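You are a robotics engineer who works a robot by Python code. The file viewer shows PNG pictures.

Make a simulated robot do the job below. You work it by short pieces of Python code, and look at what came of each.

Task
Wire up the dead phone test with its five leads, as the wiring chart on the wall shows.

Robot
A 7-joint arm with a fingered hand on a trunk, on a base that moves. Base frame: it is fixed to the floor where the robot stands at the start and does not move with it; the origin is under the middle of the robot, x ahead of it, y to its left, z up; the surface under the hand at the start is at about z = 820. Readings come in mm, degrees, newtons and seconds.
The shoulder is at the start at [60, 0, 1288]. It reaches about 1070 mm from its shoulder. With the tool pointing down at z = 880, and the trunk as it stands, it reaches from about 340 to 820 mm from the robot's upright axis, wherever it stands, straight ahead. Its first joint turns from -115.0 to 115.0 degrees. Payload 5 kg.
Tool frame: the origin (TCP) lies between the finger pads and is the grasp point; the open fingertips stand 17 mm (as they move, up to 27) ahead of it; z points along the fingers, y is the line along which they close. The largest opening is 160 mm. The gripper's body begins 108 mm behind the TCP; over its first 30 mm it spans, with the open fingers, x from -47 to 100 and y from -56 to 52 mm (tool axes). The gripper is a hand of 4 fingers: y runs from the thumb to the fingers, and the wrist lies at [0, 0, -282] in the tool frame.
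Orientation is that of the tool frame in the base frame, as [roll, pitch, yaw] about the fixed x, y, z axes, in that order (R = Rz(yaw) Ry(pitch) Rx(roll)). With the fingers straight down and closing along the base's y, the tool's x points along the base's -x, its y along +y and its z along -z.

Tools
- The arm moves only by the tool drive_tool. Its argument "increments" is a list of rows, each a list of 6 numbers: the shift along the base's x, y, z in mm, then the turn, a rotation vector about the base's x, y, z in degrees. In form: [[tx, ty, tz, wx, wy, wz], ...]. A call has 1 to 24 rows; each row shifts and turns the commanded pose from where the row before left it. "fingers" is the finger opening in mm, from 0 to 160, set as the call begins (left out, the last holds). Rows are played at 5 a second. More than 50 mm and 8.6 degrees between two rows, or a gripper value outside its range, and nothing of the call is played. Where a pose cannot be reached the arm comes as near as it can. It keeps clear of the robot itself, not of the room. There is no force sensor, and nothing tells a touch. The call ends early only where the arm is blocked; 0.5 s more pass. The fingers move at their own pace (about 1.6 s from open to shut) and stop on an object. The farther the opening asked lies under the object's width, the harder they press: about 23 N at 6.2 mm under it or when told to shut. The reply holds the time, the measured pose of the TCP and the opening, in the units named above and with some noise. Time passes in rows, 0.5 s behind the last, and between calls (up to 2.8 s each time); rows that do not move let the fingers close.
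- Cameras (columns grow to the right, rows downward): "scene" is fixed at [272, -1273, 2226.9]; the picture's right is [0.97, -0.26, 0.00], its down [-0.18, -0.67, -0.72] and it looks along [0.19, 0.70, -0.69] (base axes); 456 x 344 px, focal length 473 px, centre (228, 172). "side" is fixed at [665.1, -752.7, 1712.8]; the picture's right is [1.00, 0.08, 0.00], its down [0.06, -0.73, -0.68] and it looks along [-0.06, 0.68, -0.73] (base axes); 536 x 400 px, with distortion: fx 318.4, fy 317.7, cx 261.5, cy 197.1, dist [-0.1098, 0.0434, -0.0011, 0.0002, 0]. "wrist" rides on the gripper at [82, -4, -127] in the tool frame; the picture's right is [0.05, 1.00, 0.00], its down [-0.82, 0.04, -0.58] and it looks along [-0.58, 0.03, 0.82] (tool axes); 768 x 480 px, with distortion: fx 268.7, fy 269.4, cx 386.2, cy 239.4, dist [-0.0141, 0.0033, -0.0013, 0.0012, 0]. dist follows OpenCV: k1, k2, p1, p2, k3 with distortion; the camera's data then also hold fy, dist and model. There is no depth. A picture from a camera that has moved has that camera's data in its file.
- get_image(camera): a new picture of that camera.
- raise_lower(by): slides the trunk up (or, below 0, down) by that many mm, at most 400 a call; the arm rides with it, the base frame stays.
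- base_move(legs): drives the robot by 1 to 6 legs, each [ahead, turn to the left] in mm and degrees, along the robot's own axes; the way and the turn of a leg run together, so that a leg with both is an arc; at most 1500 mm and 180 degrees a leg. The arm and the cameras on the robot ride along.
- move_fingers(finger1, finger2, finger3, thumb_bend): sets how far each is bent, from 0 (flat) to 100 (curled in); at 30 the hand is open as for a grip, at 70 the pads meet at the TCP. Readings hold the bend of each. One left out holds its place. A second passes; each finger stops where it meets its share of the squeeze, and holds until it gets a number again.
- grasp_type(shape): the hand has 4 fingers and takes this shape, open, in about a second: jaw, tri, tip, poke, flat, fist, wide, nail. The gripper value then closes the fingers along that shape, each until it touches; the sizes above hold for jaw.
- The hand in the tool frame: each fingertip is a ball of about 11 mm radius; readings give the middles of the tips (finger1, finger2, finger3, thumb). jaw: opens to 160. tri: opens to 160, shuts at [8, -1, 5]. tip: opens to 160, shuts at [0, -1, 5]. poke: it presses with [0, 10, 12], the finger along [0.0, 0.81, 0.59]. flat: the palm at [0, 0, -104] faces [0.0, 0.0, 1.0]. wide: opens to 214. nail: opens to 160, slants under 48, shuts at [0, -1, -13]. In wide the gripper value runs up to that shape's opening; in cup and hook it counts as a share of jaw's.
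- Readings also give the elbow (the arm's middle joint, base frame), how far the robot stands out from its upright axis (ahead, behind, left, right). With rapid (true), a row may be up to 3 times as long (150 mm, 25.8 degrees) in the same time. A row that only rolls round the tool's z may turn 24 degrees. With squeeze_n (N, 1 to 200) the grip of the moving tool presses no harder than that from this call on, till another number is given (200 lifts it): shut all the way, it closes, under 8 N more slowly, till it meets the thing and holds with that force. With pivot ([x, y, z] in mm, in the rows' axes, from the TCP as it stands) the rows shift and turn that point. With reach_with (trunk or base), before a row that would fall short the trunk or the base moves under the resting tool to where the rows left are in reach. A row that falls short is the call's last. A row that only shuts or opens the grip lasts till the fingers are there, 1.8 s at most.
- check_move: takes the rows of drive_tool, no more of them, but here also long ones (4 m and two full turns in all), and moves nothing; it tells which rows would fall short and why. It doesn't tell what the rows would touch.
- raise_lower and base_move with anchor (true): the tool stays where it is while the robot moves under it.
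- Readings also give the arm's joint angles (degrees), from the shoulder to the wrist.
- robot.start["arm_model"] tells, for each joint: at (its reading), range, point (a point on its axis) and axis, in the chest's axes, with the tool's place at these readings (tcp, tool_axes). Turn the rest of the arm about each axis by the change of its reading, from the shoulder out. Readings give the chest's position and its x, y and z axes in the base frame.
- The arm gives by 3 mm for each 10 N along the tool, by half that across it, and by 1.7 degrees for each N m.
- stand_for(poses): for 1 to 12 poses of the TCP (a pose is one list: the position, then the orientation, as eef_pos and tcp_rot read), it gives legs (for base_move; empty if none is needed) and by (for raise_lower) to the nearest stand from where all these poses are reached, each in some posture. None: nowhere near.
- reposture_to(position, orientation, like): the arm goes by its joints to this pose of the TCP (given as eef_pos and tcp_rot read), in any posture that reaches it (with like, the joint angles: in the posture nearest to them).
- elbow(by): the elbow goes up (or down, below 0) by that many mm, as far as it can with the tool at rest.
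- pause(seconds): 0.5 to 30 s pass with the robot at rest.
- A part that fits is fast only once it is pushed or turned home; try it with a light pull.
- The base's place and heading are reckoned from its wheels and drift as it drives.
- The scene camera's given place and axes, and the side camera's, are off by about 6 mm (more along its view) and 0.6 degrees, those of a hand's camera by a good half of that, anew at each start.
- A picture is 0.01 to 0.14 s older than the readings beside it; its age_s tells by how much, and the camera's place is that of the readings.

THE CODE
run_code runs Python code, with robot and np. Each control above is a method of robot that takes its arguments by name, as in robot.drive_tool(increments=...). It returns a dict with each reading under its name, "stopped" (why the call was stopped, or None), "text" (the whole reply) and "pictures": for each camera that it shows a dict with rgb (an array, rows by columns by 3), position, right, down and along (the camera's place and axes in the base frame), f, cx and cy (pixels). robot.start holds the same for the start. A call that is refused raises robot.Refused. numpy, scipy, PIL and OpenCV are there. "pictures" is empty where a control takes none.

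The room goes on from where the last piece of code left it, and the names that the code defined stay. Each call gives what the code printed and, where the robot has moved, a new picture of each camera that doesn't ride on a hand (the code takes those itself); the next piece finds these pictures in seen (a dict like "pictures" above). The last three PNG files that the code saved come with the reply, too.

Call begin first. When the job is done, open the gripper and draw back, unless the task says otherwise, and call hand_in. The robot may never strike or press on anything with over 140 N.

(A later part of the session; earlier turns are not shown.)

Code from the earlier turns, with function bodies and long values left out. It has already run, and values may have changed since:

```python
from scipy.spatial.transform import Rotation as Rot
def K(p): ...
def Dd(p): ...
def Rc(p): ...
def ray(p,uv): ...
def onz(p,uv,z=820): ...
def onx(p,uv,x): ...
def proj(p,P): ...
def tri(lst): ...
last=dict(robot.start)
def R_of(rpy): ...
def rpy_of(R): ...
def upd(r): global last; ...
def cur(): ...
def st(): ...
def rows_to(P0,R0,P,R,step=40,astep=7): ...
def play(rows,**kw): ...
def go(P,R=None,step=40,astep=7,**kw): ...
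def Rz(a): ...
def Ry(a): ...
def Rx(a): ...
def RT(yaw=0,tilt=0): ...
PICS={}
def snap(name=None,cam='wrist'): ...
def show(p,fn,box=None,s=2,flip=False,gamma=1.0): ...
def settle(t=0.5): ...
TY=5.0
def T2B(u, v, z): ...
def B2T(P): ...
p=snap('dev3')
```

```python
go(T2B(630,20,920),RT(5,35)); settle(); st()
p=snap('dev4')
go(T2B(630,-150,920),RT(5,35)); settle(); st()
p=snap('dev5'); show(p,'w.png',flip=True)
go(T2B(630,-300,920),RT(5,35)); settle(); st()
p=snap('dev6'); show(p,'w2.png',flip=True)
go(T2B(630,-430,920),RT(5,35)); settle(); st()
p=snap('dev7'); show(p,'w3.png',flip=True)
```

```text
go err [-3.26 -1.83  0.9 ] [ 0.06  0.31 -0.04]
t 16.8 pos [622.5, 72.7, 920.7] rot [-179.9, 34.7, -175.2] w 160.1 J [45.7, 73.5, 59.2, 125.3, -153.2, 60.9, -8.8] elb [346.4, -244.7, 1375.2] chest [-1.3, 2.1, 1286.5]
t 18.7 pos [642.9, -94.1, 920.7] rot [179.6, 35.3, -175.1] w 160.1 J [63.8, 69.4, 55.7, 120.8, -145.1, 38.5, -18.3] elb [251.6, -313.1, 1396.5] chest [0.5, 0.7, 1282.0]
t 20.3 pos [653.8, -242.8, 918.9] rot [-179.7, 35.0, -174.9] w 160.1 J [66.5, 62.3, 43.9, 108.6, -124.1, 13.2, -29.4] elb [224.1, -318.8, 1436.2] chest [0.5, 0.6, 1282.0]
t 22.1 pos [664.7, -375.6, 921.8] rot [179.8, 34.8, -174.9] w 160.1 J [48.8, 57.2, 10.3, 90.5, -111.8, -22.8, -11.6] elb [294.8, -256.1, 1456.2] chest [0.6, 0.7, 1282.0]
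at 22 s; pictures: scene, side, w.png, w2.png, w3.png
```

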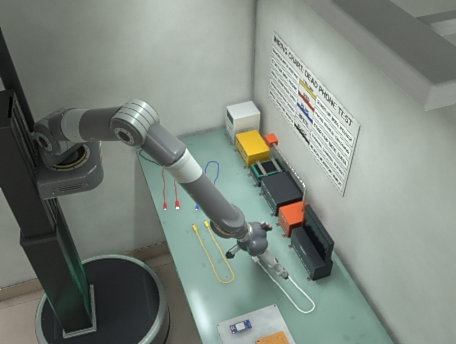

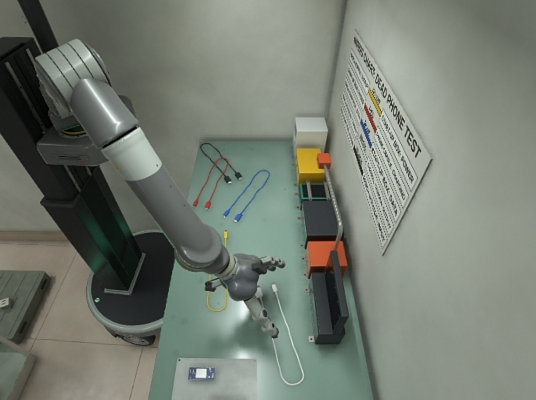

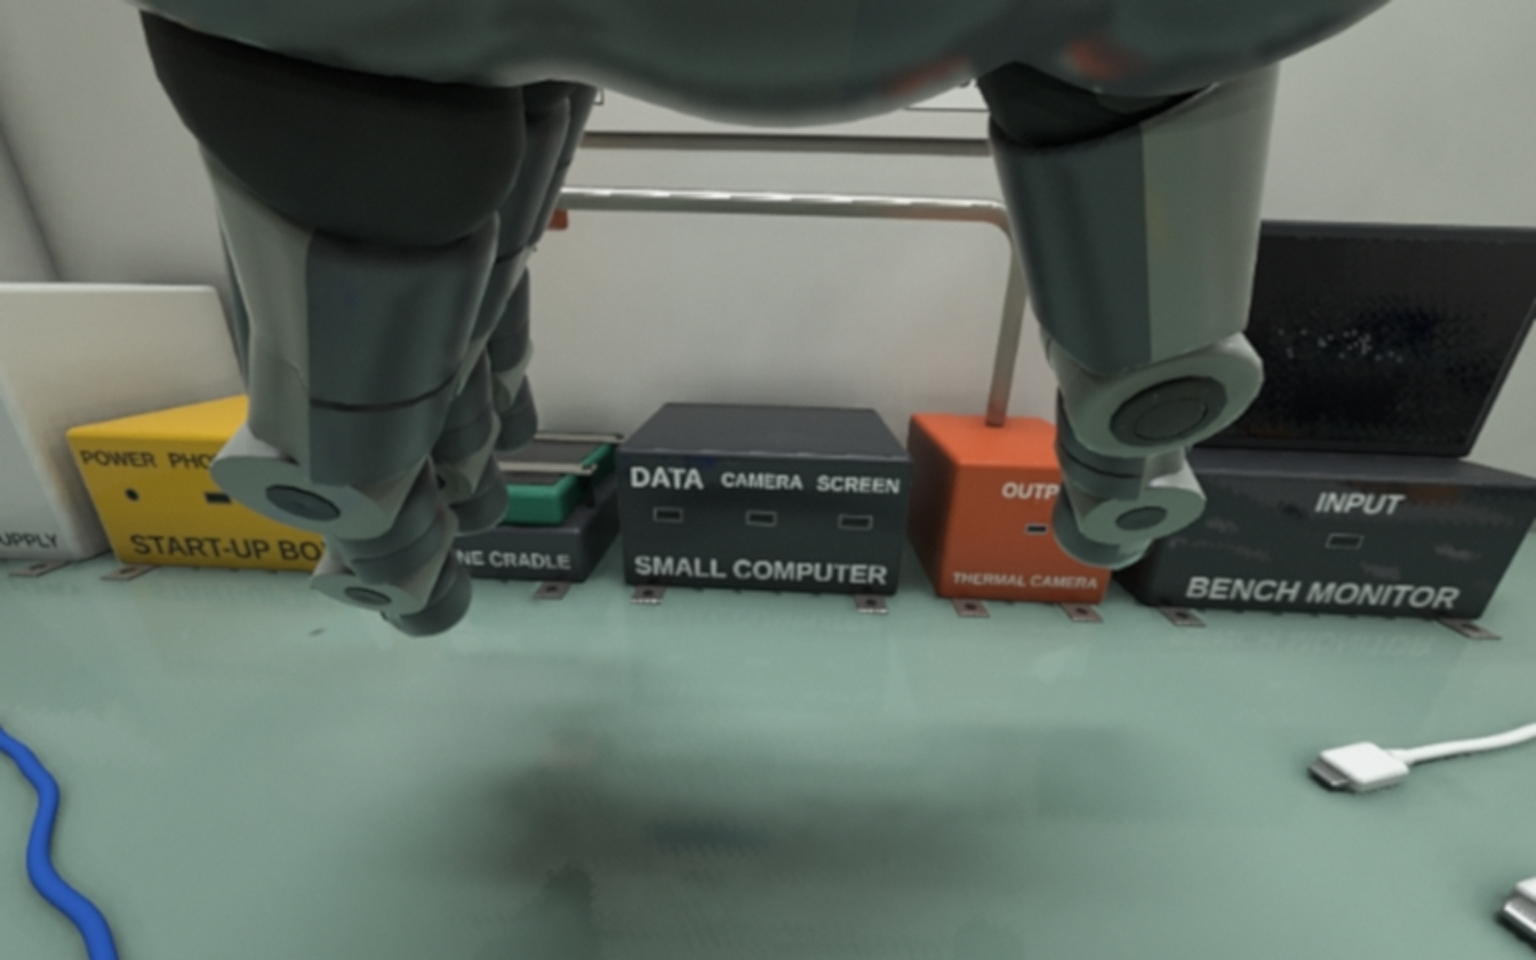

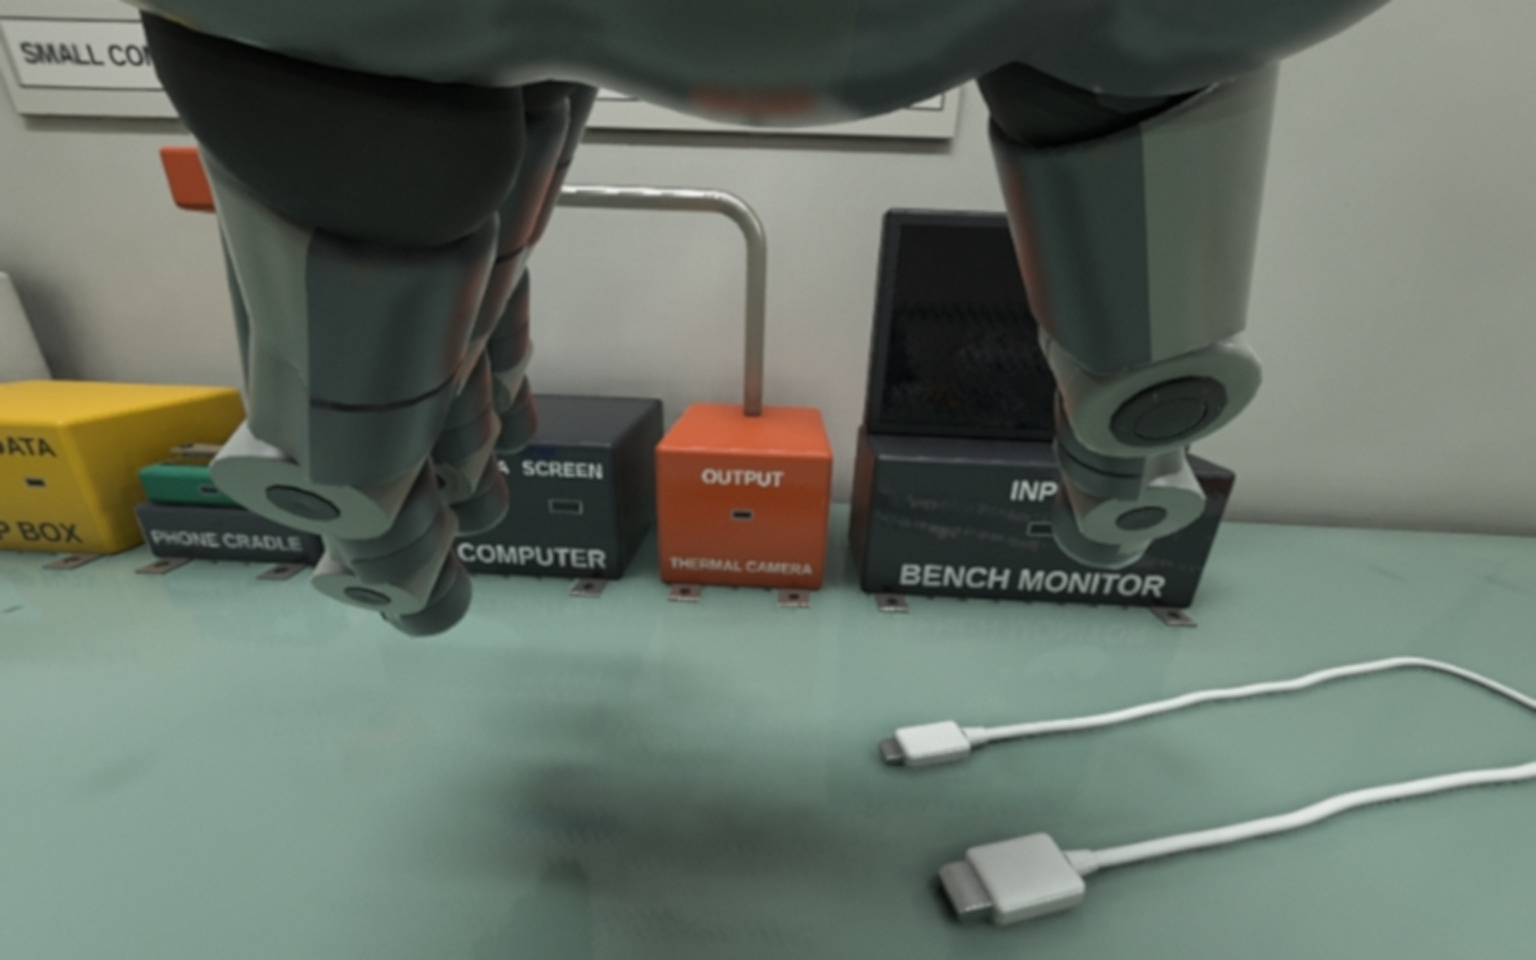

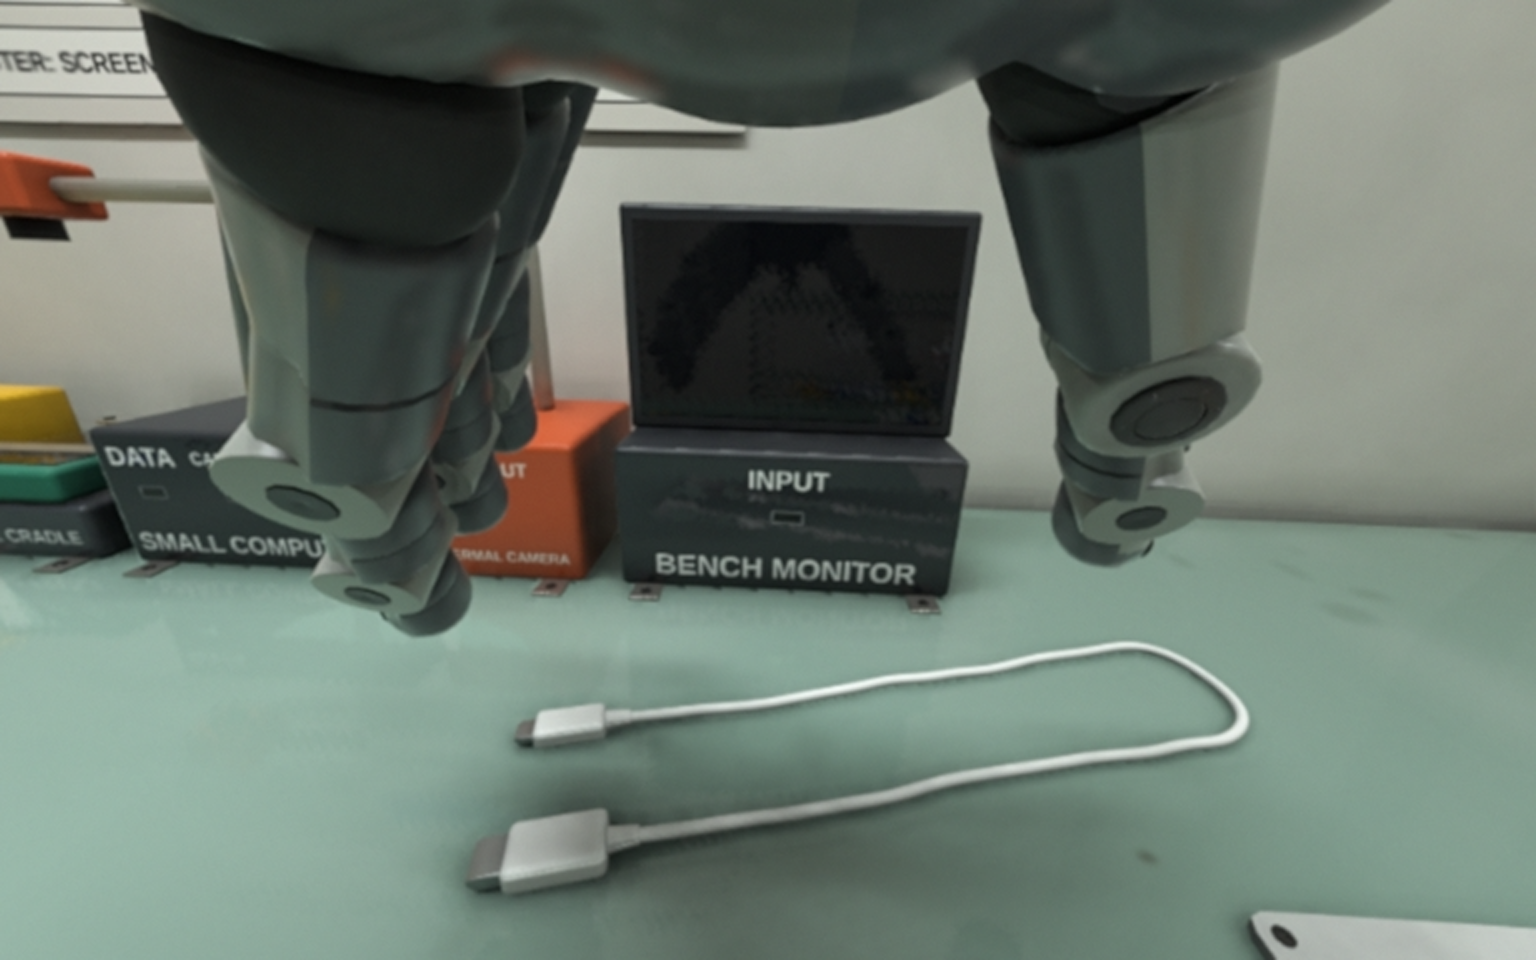

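```python
L=[]
for i in range(6):
    settle(); p=snap(); P,R=cur()
    print(last['eef_pos'],last['tcp_rot'],last['joint angles'],p['position'],R.T@(p['position']-P))
    L.append(np.r_[P,Rot.from_matrix(R@RT(5,35).T).as_rotvec(degrees=True)])
L=np.array(L);print(L.mean(0),L.std(0))
CMD=[L.mean(0)[:3].copy(),Rot.from_rotvec(L.mean(0)[3:],degrees=True).as_matrix()@RT(5,35)]
def go(P,R=None,step=40,astep=7,extra=0,**kw):
    P=np.array(P,float)
    if R is None: R=CMD[1]
    rows=rows_to(CMD[0],CMD[1],P,R,step,astep)+[[0]*6]*extra
    r=play(rows,**kw)
    P1,R1=cur()
    e=P1-P; ea=Rot.from_matrix(R1@R.T).as_rotvec(degrees=True)
    if r.get('stopped'):
        print(r['text']); CMD[0]=P1; CMD[1]=R1
    else:
        CMD[0]=P; CMD[1]=R
    if np.linalg.norm(e)>3 or np.linalg.norm(ea)>1.5: print('go err',e,ea)
    return r
go(T2B(560,-250,980),RT(5,20)); settle(); st()
for sh in ['tri','tip','nail']:
    r=upd(robot.grasp_type(shape=sh)); print(sh,r['width'],r['bend'],r['fingertips'])
    for f in (48,30,20,10,0):
        r=upd(robot.drive_tool(increments=[[0]*6],fingers=f)); print('  ',f,r['width'],r['bend'],r['fingertips'])
        if f==20: p=snap(); show(p,sh+'.png',flip=True)
```

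```text
[664.7, -375.7, 921.8] [179.8, 34.8, -174.9] [48.8, 57.2, 10.3, 90.5, -111.7, -22.8, -11.6] [ 524.8 -392.9  981.1] [  81.84   -4.24 -129.11]
[664.7, -375.6, 921.7] [179.8, 34.8, -174.9] [48.8, 57.2, 10.3, 90.5, -111.7, -22.8, -11.6] [ 524.8 -392.9  981. ] [  81.84   -4.34 -129.11]
[664.7, -375.6, 921.7] [179.8, 34.8, -174.9] [48.8, 57.2, 10.3, 90.5, -111.8, -22.8, -11.6] [ 524.8 -392.9  981. ] [  81.84   -4.34 -129.11]
[664.7, -375.7, 921.7] [179.8, 34.8, -174.9] [48.8, 57.2, 10.3, 90.5, -111.7, -22.8, -11.6] [ 524.8 -393.   981.1] [  81.79   -4.34 -129.2 ]
[664.7, -375.7, 921.7] [179.8, 34.8, -174.9] [48.8, 57.2, 10.3, 90.5, -111.8, -22.8, -11.6] [ 524.8 -392.9  981.1] [  81.78   -4.24 -129.19]
[664.7, -375.6, 921.7] [179.8, 34.8, -174.9] [48.8, 57.2, 10.3, 90.5, -111.8, -22.8, -11.6] [ 524.8 -392.9  981. ] [  81.84   -4.34 -129.11]
[ 664.7  -375.65  921.72    0.15    0.21    0.21] [0.   0.05 0.04 0.   0.   0.  ]
t 27.5 pos [579.6, -199.4, 978.1] rot [-179.8, 20.3, -175.0] w 160.1 J [21.4, 35.6, -5.4, 117.5, -119.8, -18.3, 12.0] elb [297.3, -97.0, 1573.3] chest [0.5, 0.8, 1282.5]
tri 160.1 [30.0, 30.0, 5.0, 28.0] [[30.9, 90.1, 6.2], [0.0, 90.4, 5.8], [-29.2, 118.8, -8.8], [0.3, -93.2, 4.5]]
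   48 49.2 [58.0, 58.0, 2.0, 58.0] [[30.2, 34.5, 6.5], [-0.5, 34.4, 6.3], [-29.2, 122.8, -12.8], [-0.2, -37.7, 3.8]]
   30 30.2 [63.0, 63.0, 1.0, 62.0] [[29.6, 24.6, 5.3], [0.0, 25.0, 5.2], [-29.8, 125.5, -14.7], [0.2, -27.1, 3.6]]
   20 19.9 [66.0, 66.0, 2.0, 65.0] [[30.0, 19.3, 6.1], [0.2, 19.4, 6.3], [-29.7, 124.8, -13.7], [-1.1, -21.3, 3.1]]
   10 10.7 [67.0, 67.0, 1.0, 67.0] [[30.5, 14.7, 7.6], [-0.2, 15.6, 6.6], [-30.6, 125.3, -15.9], [-0.2, -17.7, 4.0]]
   0 0.0 [72.0, 70.0, 4.0, 70.0] [[29.2, 5.1, 5.3], [-0.1, 9.1, 6.5], [-30.3, 120.7, -11.1], [0.0, -11.1, 3.9]]
tip 159.9 [3.0, 32.0, 2.0, 32.0] [[30.9, 123.0, -12.7], [0.8, 85.4, 7.6], [-29.5, 123.3, -14.8], [-0.2, -84.3, 8.4]]
   48 43.9 [3.0, 62.0, 3.0, 58.0] [[30.9, 123.0, -12.7], [0.4, 28.1, 4.9], [-29.6, 122.9, -13.1], [0.0, -36.0, 4.2]]
   30 28.3 [3.0, 63.0, 7.0, 63.0] [[30.9, 123.0, -12.7], [-0.1, 25.2, 6.2], [-29.2, 116.6, -7.9], [-1.0, -26.7, 3.4]]
   20 18.7 [5.0, 68.0, 2.0, 65.0] [[29.6, 119.3, -10.4], [0.5, 15.5, 4.7], [-29.7, 122.5, -14.0], [0.3, -19.4, 3.1]]
   10 9.7 [7.0, 68.0, 4.0, 67.0] [[30.6, 116.7, -8.0], [0.3, 14.9, 5.9], [-30.0, 121.6, -10.7], [-0.4, -17.9, 3.9]]
   0 0.3 [5.0, 70.0, 4.0, 70.0] [[29.7, 119.5, -9.4], [-1.1, 8.2, 7.0], [-30.2, 120.3, -11.2], [-0.2, -12.2, 3.5]]
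nail 159.9 [4.0, 32.0, 4.0, 32.0] [[29.9, 119.9, -10.9], [0.8, 86.2, 7.2], [-30.2, 120.3, -11.2], [-0.5, -82.7, 8.1]]
   48 45.3 [3.0, 67.0, 4.0, 50.0] [[29.5, 123.3, -12.7], [-0.8, 27.6, -14.6], [-30.6, 122.5, -12.9], [0.4, -35.2, -10.2]]
   30 29.4 [1.0, 68.0, 2.0, 52.0] [[30.2, 124.9, -14.9], [0.6, 26.4, -10.6], [-29.5, 123.3, -14.5], [0.3, -28.3, -13.5]]
   20 18.3 [2.0, 71.0, 2.0, 56.0] [[29.8, 124.0, -13.9], [0.0, 18.8, -10.8], [-29.5, 123.3, -14.5], [0.7, -22.0, -14.0]]
   10 9.8 [3.0, 72.0, 1.0, 58.0] [[29.6, 122.4, -13.9], [-0.4, 15.1, -12.4], [-29.5, 123.3, -14.5], [-0.1, -17.2, -14.2]]
   0 0.0 [6.0, 76.0, 5.0, 86.0] [[29.8, 119.8, -11.0], [0.1, 6.5, -12.1], [-29.5, 120.8, -10.4], [-0.8, -10.8, -15.4]]
at 52 s; pictures: scene, side, tri.png, tip.png, nail.png
```

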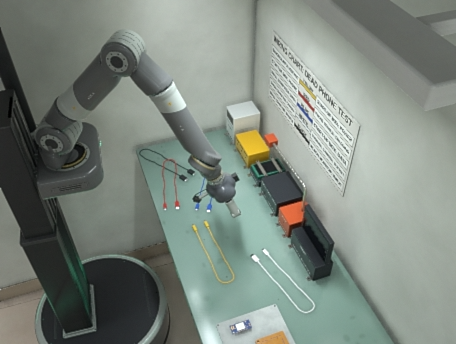

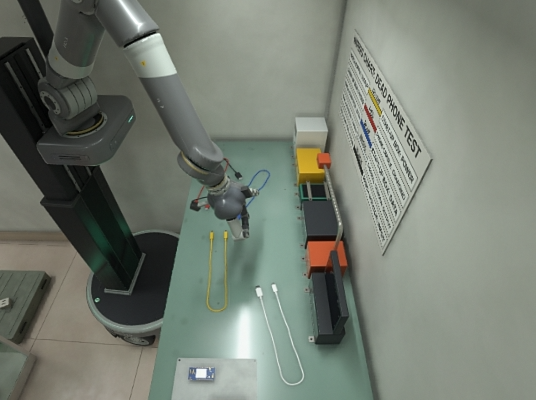

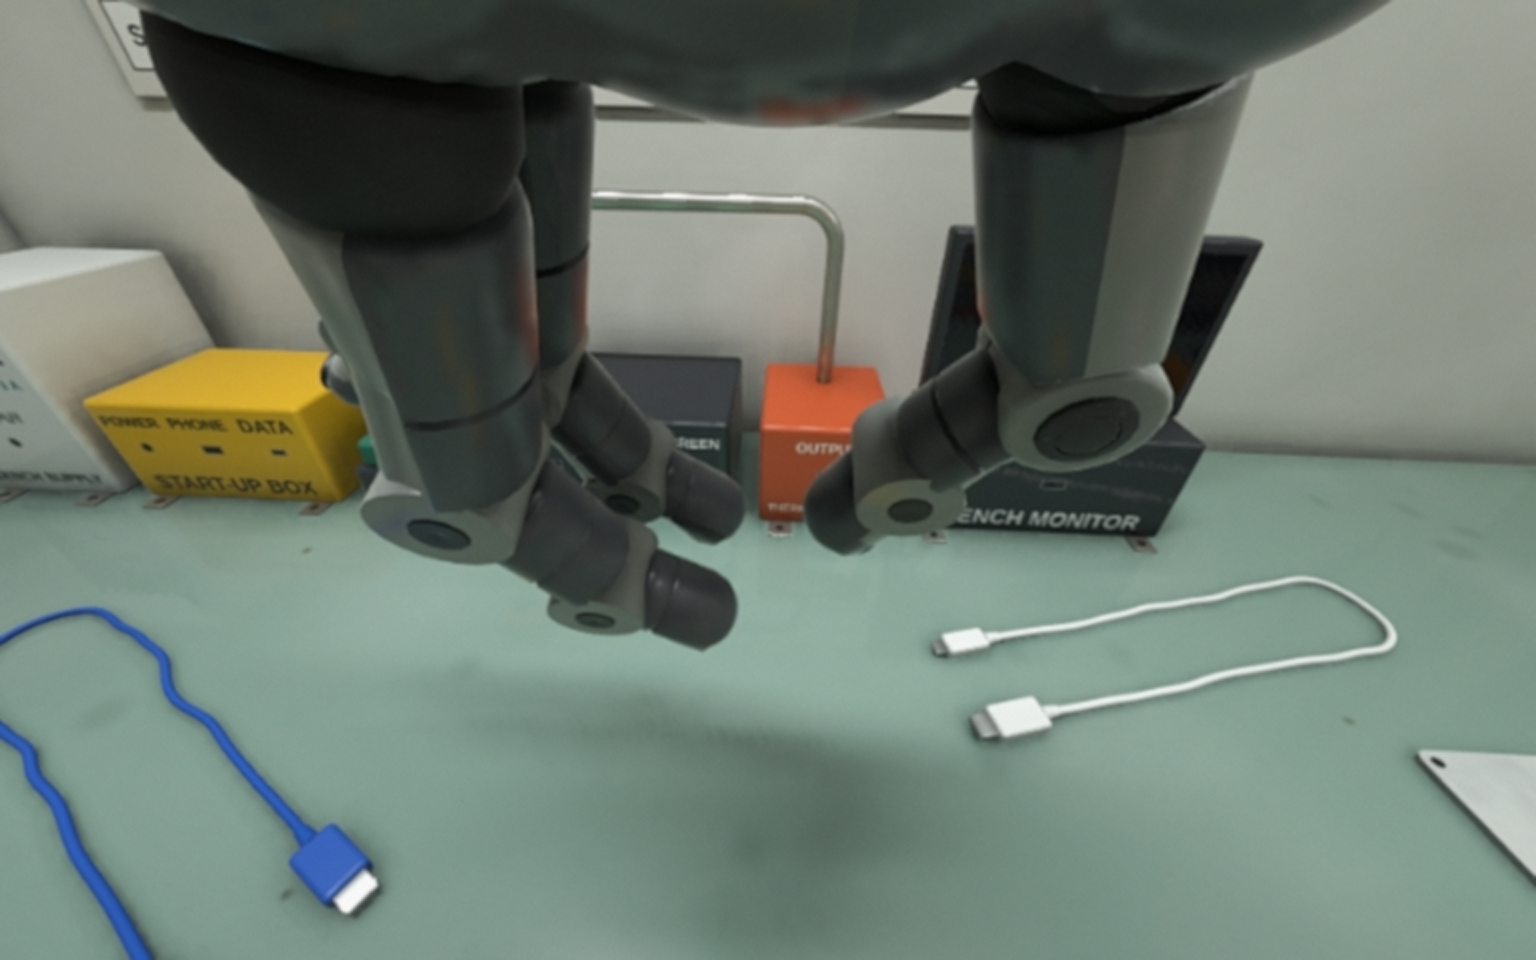

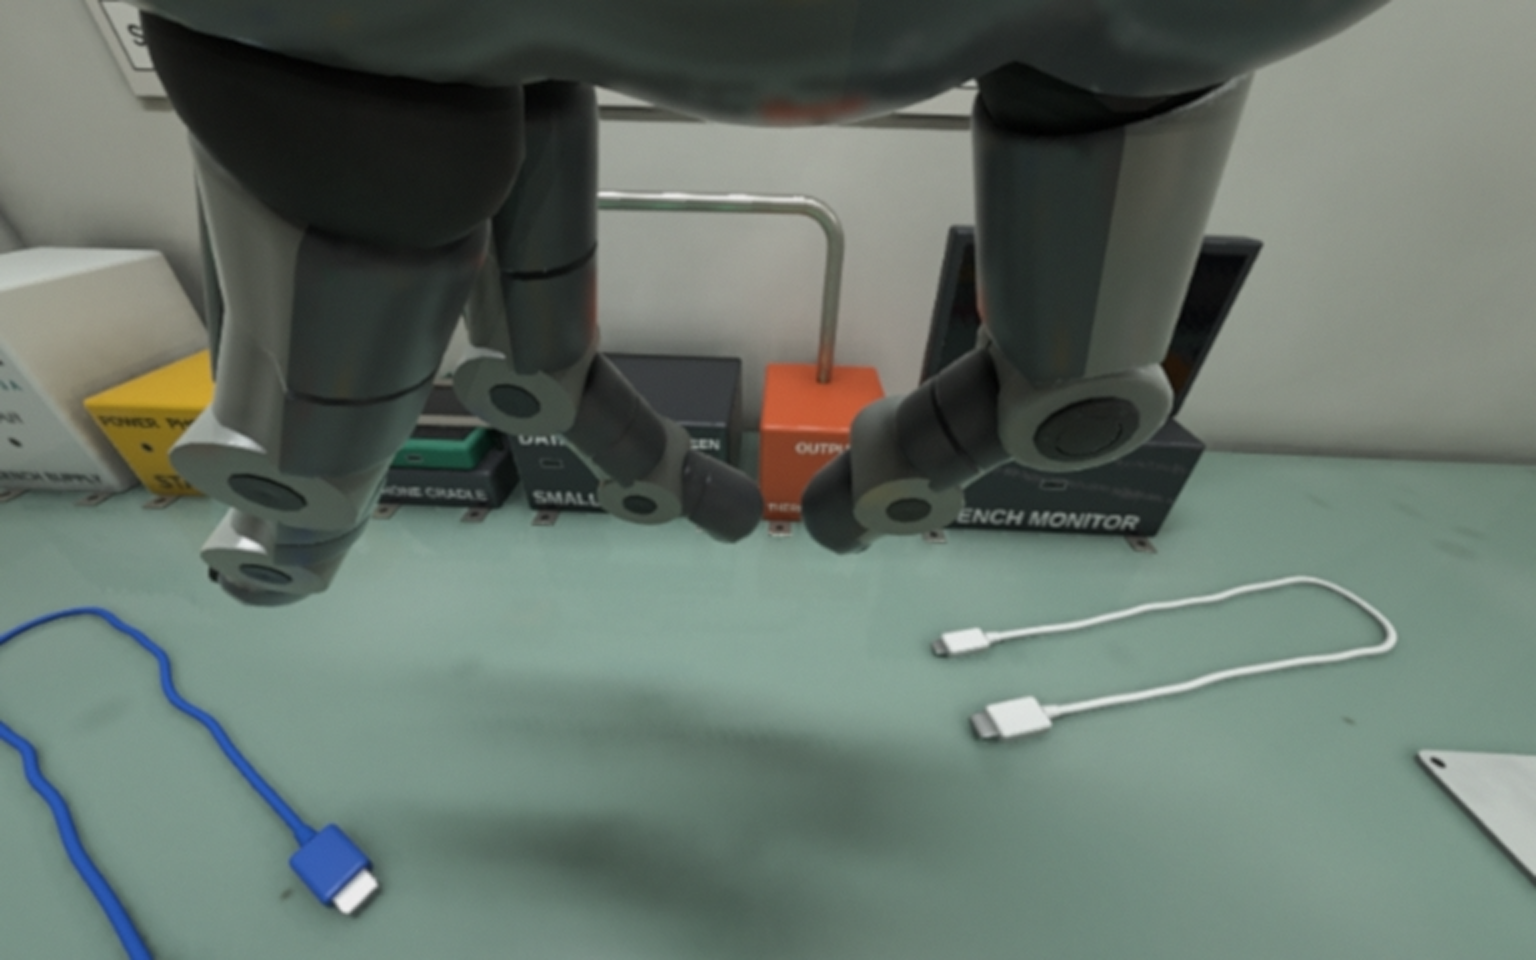

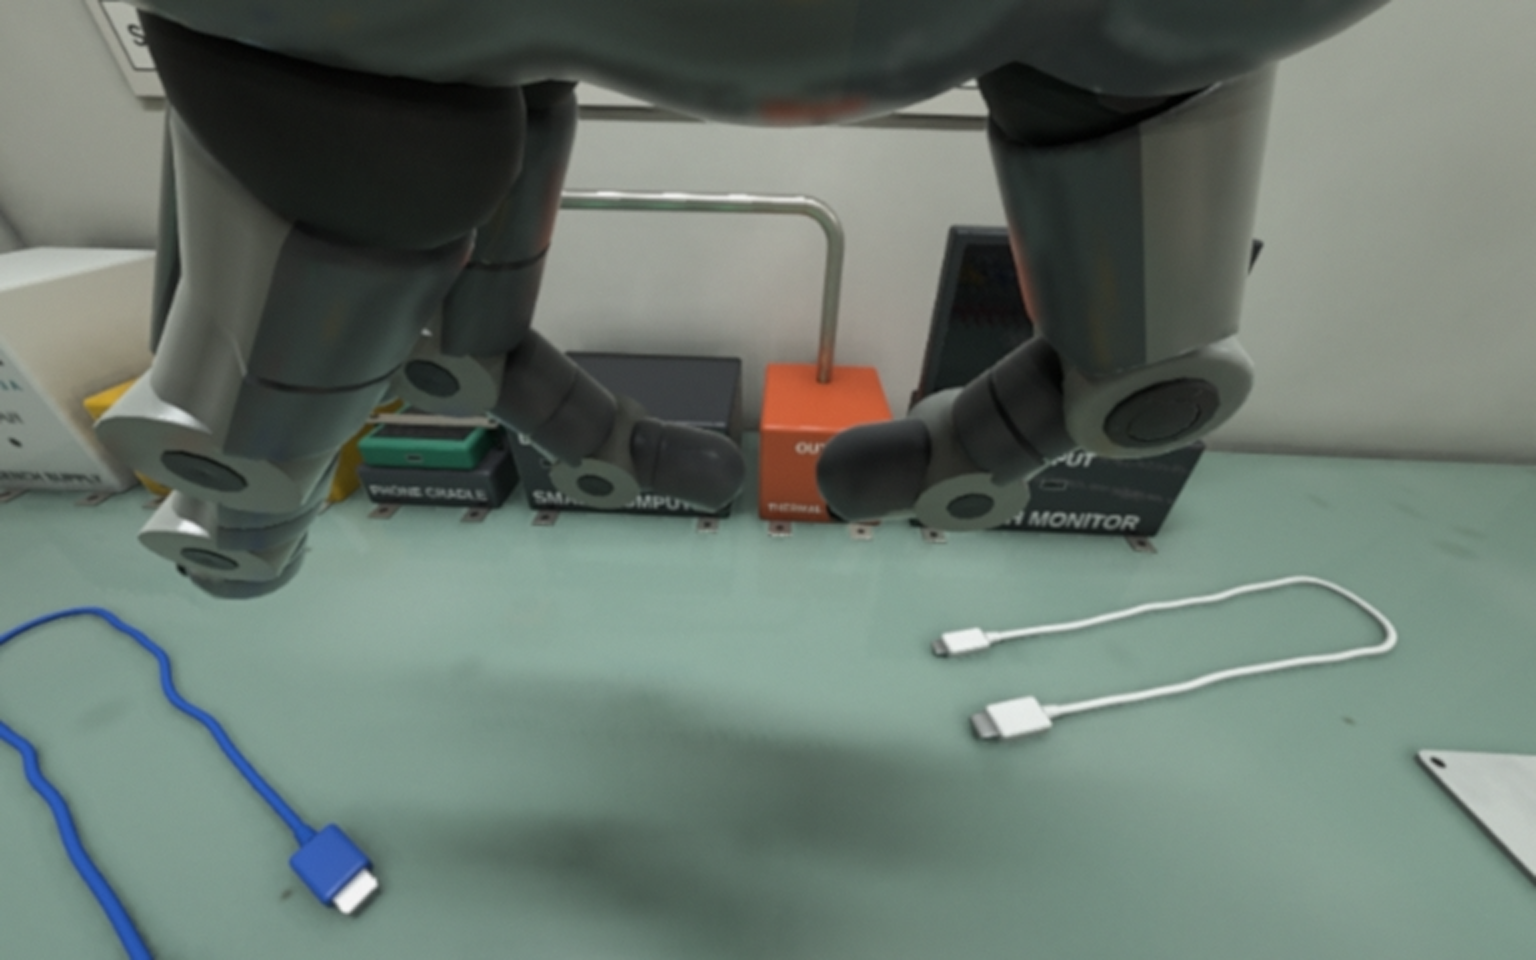

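```python
import time
r=upd(robot.grasp_type(shape='tip')); r=upd(robot.drive_tool(increments=[[0]*6],fingers=20))
print(r['text'])
for b in (0,15,50,80,90,100):
    r=upd(robot.move_fingers(finger3=b)); r=settle(1.0); print(b,r['width'],r['bend'],r['fingertips'])
p=snap(); show(p,'a.png',flip=True)
r=upd(robot.move_fingers(finger1=100)); r=settle(1.5); print(r['width'],r['bend'],r['fingertips'])
p=snap(); show(p,'b.png',flip=True)
p=snap(cam='side'); show(p,'c.png',box=(180,150,300,270),s=8)
for k,p in PICS.items(): print(k,p['tcp'][1].T@(p['position']-p['tcp'][0]),p['tcp'][1].T@p['along'])
```

```text
t: 56.3
eef_pos: [579.6, -199.6, 978.0]
tcp_rot: [-179.8, 20.3, -175.3]
width: 18.5
shape: tip
bend: [5.0, 67.0, 3.0, 65.0]
fingertips: [[30.3, 119.4, -9.6], [-0.5, 16.5, 5.1], [-30.1, 124.0, -14.3], [0.6, -22.0, 3.9]]
joint angles: [21.4, 35.6, -5.4, 117.5, -119.8, -18.3, 12.0]
elbow: [297.3, -97.0, 1573.3]
joints allow a turn about the tool's z of: [170.0, -220.0]
trunk travel left (down, up): [-893.0, 97.0]
robot x, y, heading: [-1.2, 4.2, 0.0]
stands out: [608.0, 302.0, 345.0, 345.0]
chest position: [0.6, 0.7, 1282.5]
chest axes: [[1.0, 0.0, -0.0001], [0.0, 1.0, 0.0], [0.0001, 0.0, 1.0]]
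0 133.7 [4.0, 65.0, 0.0, 66.0] [[30.0, 122.1, -12.0], [-1.1, 20.6, 5.4], [-30.5, 126.0, -17.2], [0.1, -22.6, 4.3]]
15 133.7 [4.0, 65.0, 15.0, 66.0] [[30.0, 122.1, -12.0], [-1.1, 20.6, 5.4], [-30.3, 110.8, -3.7], [0.1, -22.6, 4.3]]
50 133.7 [4.0, 65.0, 43.0, 66.0] [[30.0, 122.1, -12.0], [-1.1, 20.6, 5.4], [-29.5, 63.5, 8.3], [0.1, -22.6, 4.3]]
80 133.8 [4.0, 65.0, 80.0, 66.0] [[30.0, 122.1, -12.0], [-1.1, 20.6, 5.4], [-30.2, -8.5, -8.4], [0.1, -22.6, 4.3]]
90 133.8 [4.0, 65.0, 90.0, 66.0] [[30.0, 122.1, -12.0], [-1.1, 20.6, 5.4], [-30.7, -21.3, -31.1], [0.1, -22.6, 4.3]]
100 133.8 [4.0, 65.0, 100.0, 66.0] [[30.0, 122.1, -12.0], [-1.1, 20.6, 5.4], [-30.0, -24.9, -52.3], [0.1, -22.6, 4.3]]
37.7 [63.0, 65.0, 100.0, 66.0] [[30.2, 20.3, 12.3], [-1.1, 20.6, 5.4], [-30.0, -24.9, -52.3], [0.1, -22.6, 4.3]]
chart1 [  82.15   -5.63 -127.9 ] [-0.58  0.03  0.82]
chart2 [  81.14   -6.96 -127.53] [-0.58  0.03  0.82]
dev1 [  82.88   -5.13 -127.22] [-0.58  0.03  0.82]
dev2 [  80.89   -5.56 -128.54] [-0.58  0.03  0.82]
dev3 [  83.34   -4.05 -127.92] [-0.58  0.03  0.82]
dev4 [  83.11   -5.15 -127.48] [-0.58  0.03  0.82]
dev5 [  82.78   -4.58 -127.26] [-0.58  0.03  0.82]
dev6 [  82.65   -6.24 -128.03] [-0.58  0.03  0.82]
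dev7 [  81.84   -4.34 -129.11] [-0.58  0.03  0.82]
at 72 s; pictures: scene, side, a.png, b.png, c.png
```

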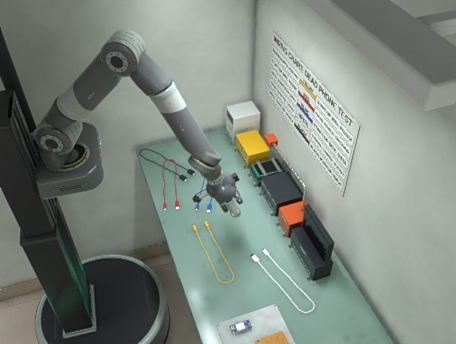

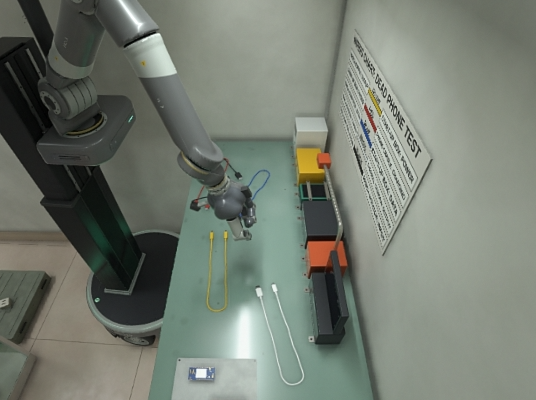

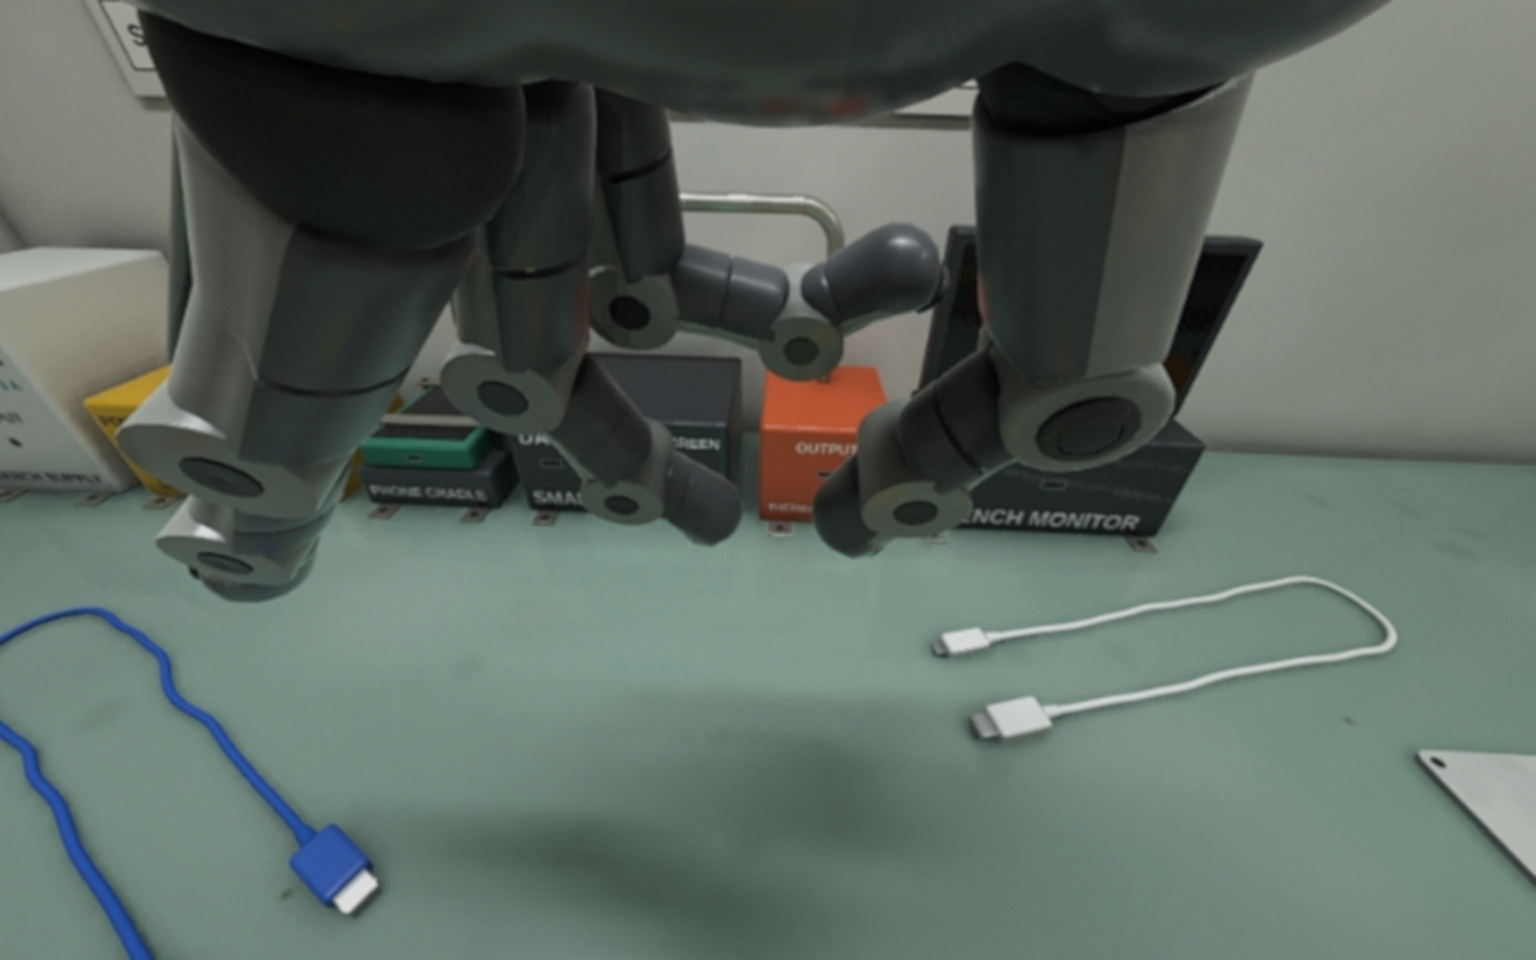

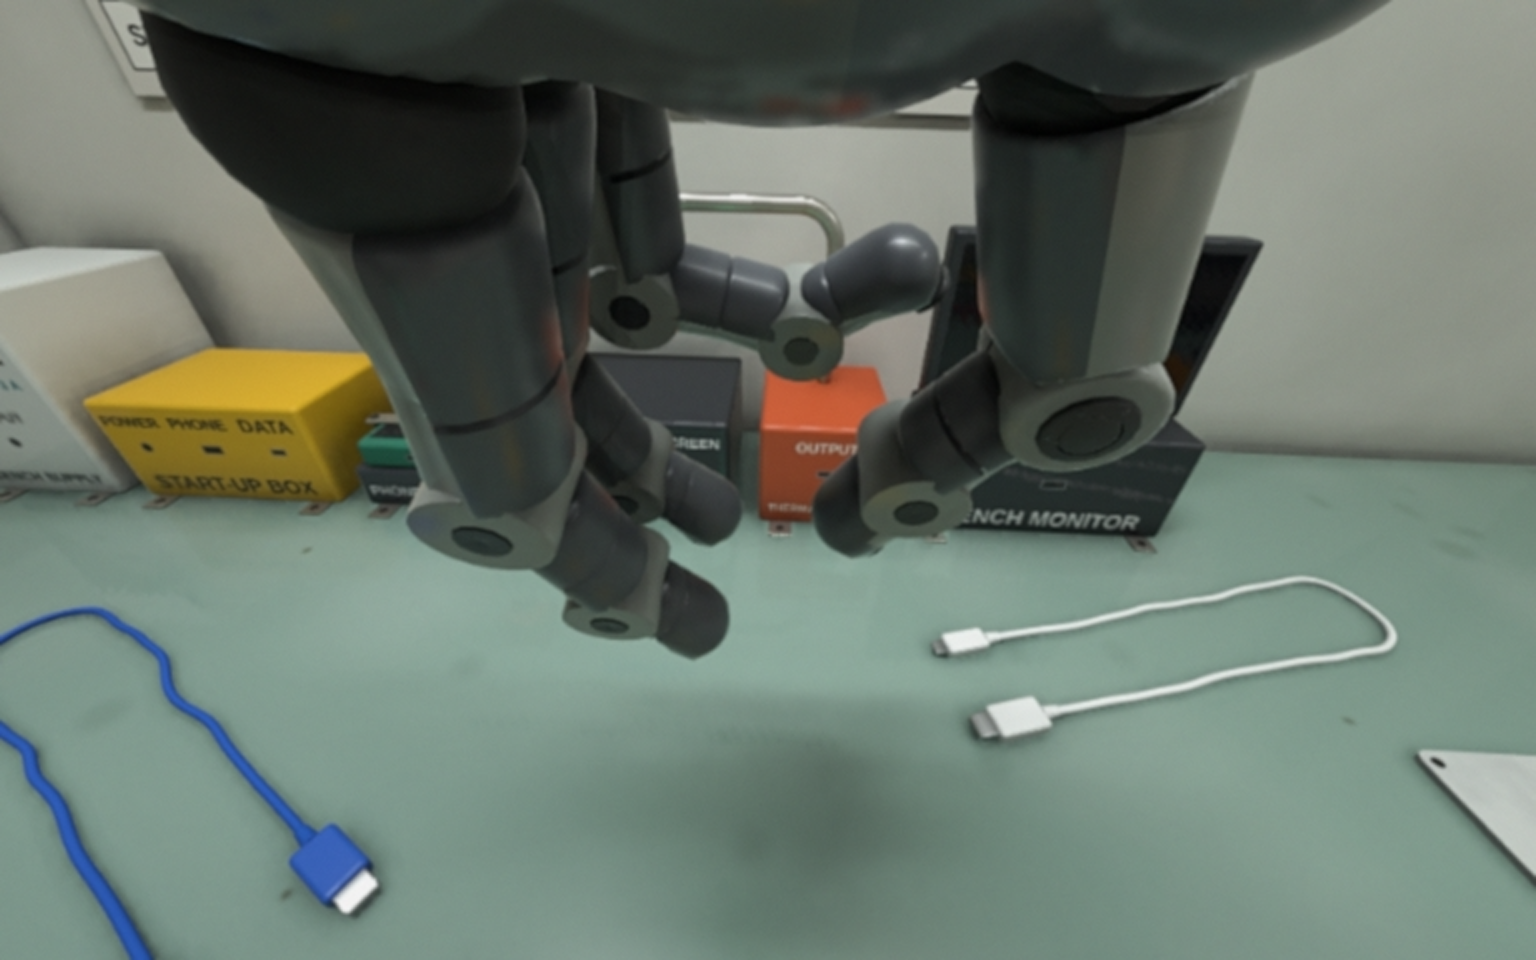

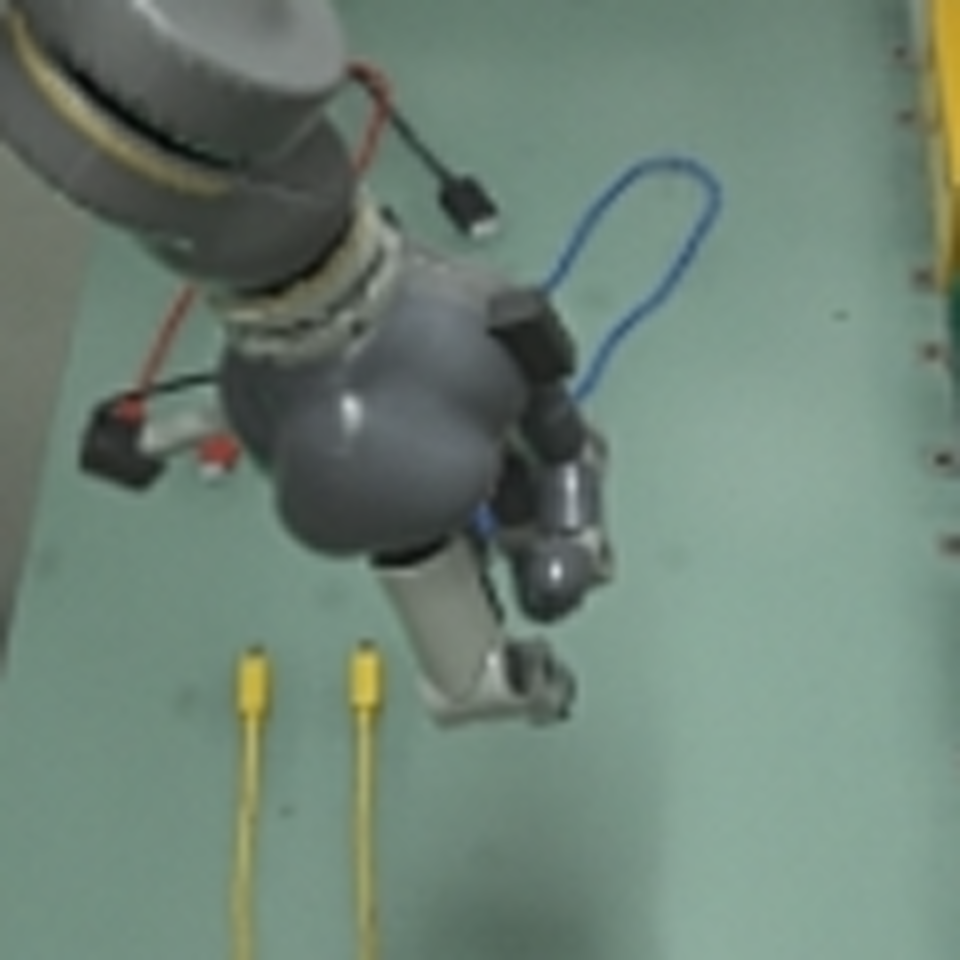

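```python
r=upd(robot.move_fingers(finger1=100)); print(r['bend'],r['fingertips'])
r=upd(robot.move_fingers(finger1=100)); print(r['bend'],r['fingertips'])
p=snap('curl'); show(p,'a.png',flip=True)
r=upd(robot.grasp_type(shape='jaw')); r=upd(robot.drive_tool(increments=[[0]*6],fingers=160))
def snap(name=None,cam='wrist'):
    r=robot.get_image(camera=cam); p=r['pictures'][cam]
    p['tcp']=cur(); p['cmd']=(CMD[0].copy(),CMD[1].copy()); p['rd']={k:v for k,v in last.items() if k not in('pictures','text')}
    if name: PICS[name]=p
    return p
views=[(660,-430,885,0,35),(660,-370,885,-20,30),(660,-300,885,0,38),(650,-320,900,25,25),(660,-200,885,0,38),(660,-150,885,0,38),(650,-130,920,-25,20),(660,-100,885,0,38),(650,-60,900,25,25),(660,0,885,0,38),(660,70,885,0,38),(650,60,930,-20,15),(660,130,885,0,38),(660,180,885,0,38),(650,160,900,20,25),(660,230,885,0,38)]
for i,(u,v,z,yw,ti) in enumerate(views):
    go(T2B(u,v,z),RT(TY+yw,ti)); settle()
    p=snap('c%d'%i); print(i,cur()[0]-CMD[0],p['position']-(CMD[0]+CMD[1]@[82,-4,-127]),last['joint angles'])
show(PICS['c5'],'b.png',flip=True);show(PICS['c12'],'c.png',flip=True)
```

```text
[80.0, 65.0, 100.0, 66.0] [[30.1, -15.2, -6.1], [-1.1, 20.6, 5.4], [-30.0, -24.9, -52.3], [0.1, -22.6, 4.3]]
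[87.0, 65.0, 100.0, 38.0] [[30.2, -24.2, -21.8], [-1.1, 20.6, 5.4], [-30.0, -24.9, -52.3], [0.7, -22.3, 3.1]]
0 [ 0.73 -0.66 -1.  ] [ 1.67 -1.57  1.4 ] [46.8, 63.9, 11.3, 83.6, -114.3, -20.4, -10.0]
1 [1.36 0.57 0.5 ] [ 0.03 -1.78  1.31] [44.3, 59.8, 20.1, 94.9, -109.1, 7.2, -9.5]
2 [ 0.06  1.14 -0.5 ] [-0.22  2.57 -1.69] [63.9, 69.5, 42.8, 103.1, -144.7, 14.1, -12.2]
3 [ 0.48  2.23 -2.  ] [-0.57 -0.71 -2.25] [38.0, 58.4, 8.5, 87.7, -137.0, -31.3, 3.2]
4 [-0.82 -1.18 -1.1 ] [-0.91 -0.35 -1.89] [62.2, 72.8, 49.4, 112.2, -152.7, 30.6, -11.8]
5 [ 0.24  0.11 -0.8 ] [-0.55 -0.26 -1.09] [59.0, 74.1, 51.1, 115.4, -156.1, 38.2, -10.0]
6 [-1.46  0.95 -0.7 ] [-1.56  2.   -1.1 ] [45.8, 64.0, 52.7, 108.8, -112.3, 51.5, -17.4]
7 [ 0.6  2.4 -2. ] [-0.59  1.03 -0.49] [52.4, 72.7, 49.8, 117.3, -159.1, 42.7, -3.2]
go err [-1.06  4.02 -0.1 ] [-0.16 -0.09 -0.08]
8 [-1.06  3.92 -0.1 ] [-0.61  1.58  0.45] [21.6, 50.7, 17.2, 110.5, -109.0, -4.0, -21.2]
9 [ 0.71  3.28 -0.5 ] [-0.57  1.41 -0.39] [40.9, 73.9, 51.0, 119.2, -160.8, 54.5, 1.3]
10 [ 0.91 -0.66  1.1 ] [ 0.03 -1.23  1.21] [32.9, 75.2, 52.6, 118.3, -159.6, 61.3, 2.2]
11 [ 0.4   0.98 -0.8 ] [-0.3   0.83 -0.05] [30.4, 70.2, 61.8, 105.3, -112.4, 68.0, -18.2]
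12 [-0.26  0.67 -0.  ] [-0.54  1.5   0.61] [23.1, 74.1, 51.7, 115.8, -156.7, 64.4, 5.9]
go err [1.8  2.26 1.  ] [-0.4   0.07 -0.31]
13 [1.8  1.96 1.3 ] [-0.39  0.29  2.11] [16.9, 75.6, 53.1, 112.6, -154.6, 68.0, 5.2]
14 [ 1.12 -0.14 -0.7 ] [ 1.03 -0.63 -0.35] [23.6, 68.8, 53.7, 110.1, -122.5, 44.3, -27.8]
go err [ 0.16  2.75 -1.9 ] [-0.06 -0.21 -0.06]
15 [ 0.26  2.75 -1.8 ] [-1.13  1.28 -0.09] [9.4, 75.9, 52.3, 108.6, -152.1, 69.4, 7.0]
at 106 s; pictures: scene, side, a.png, b.png, c.png
```

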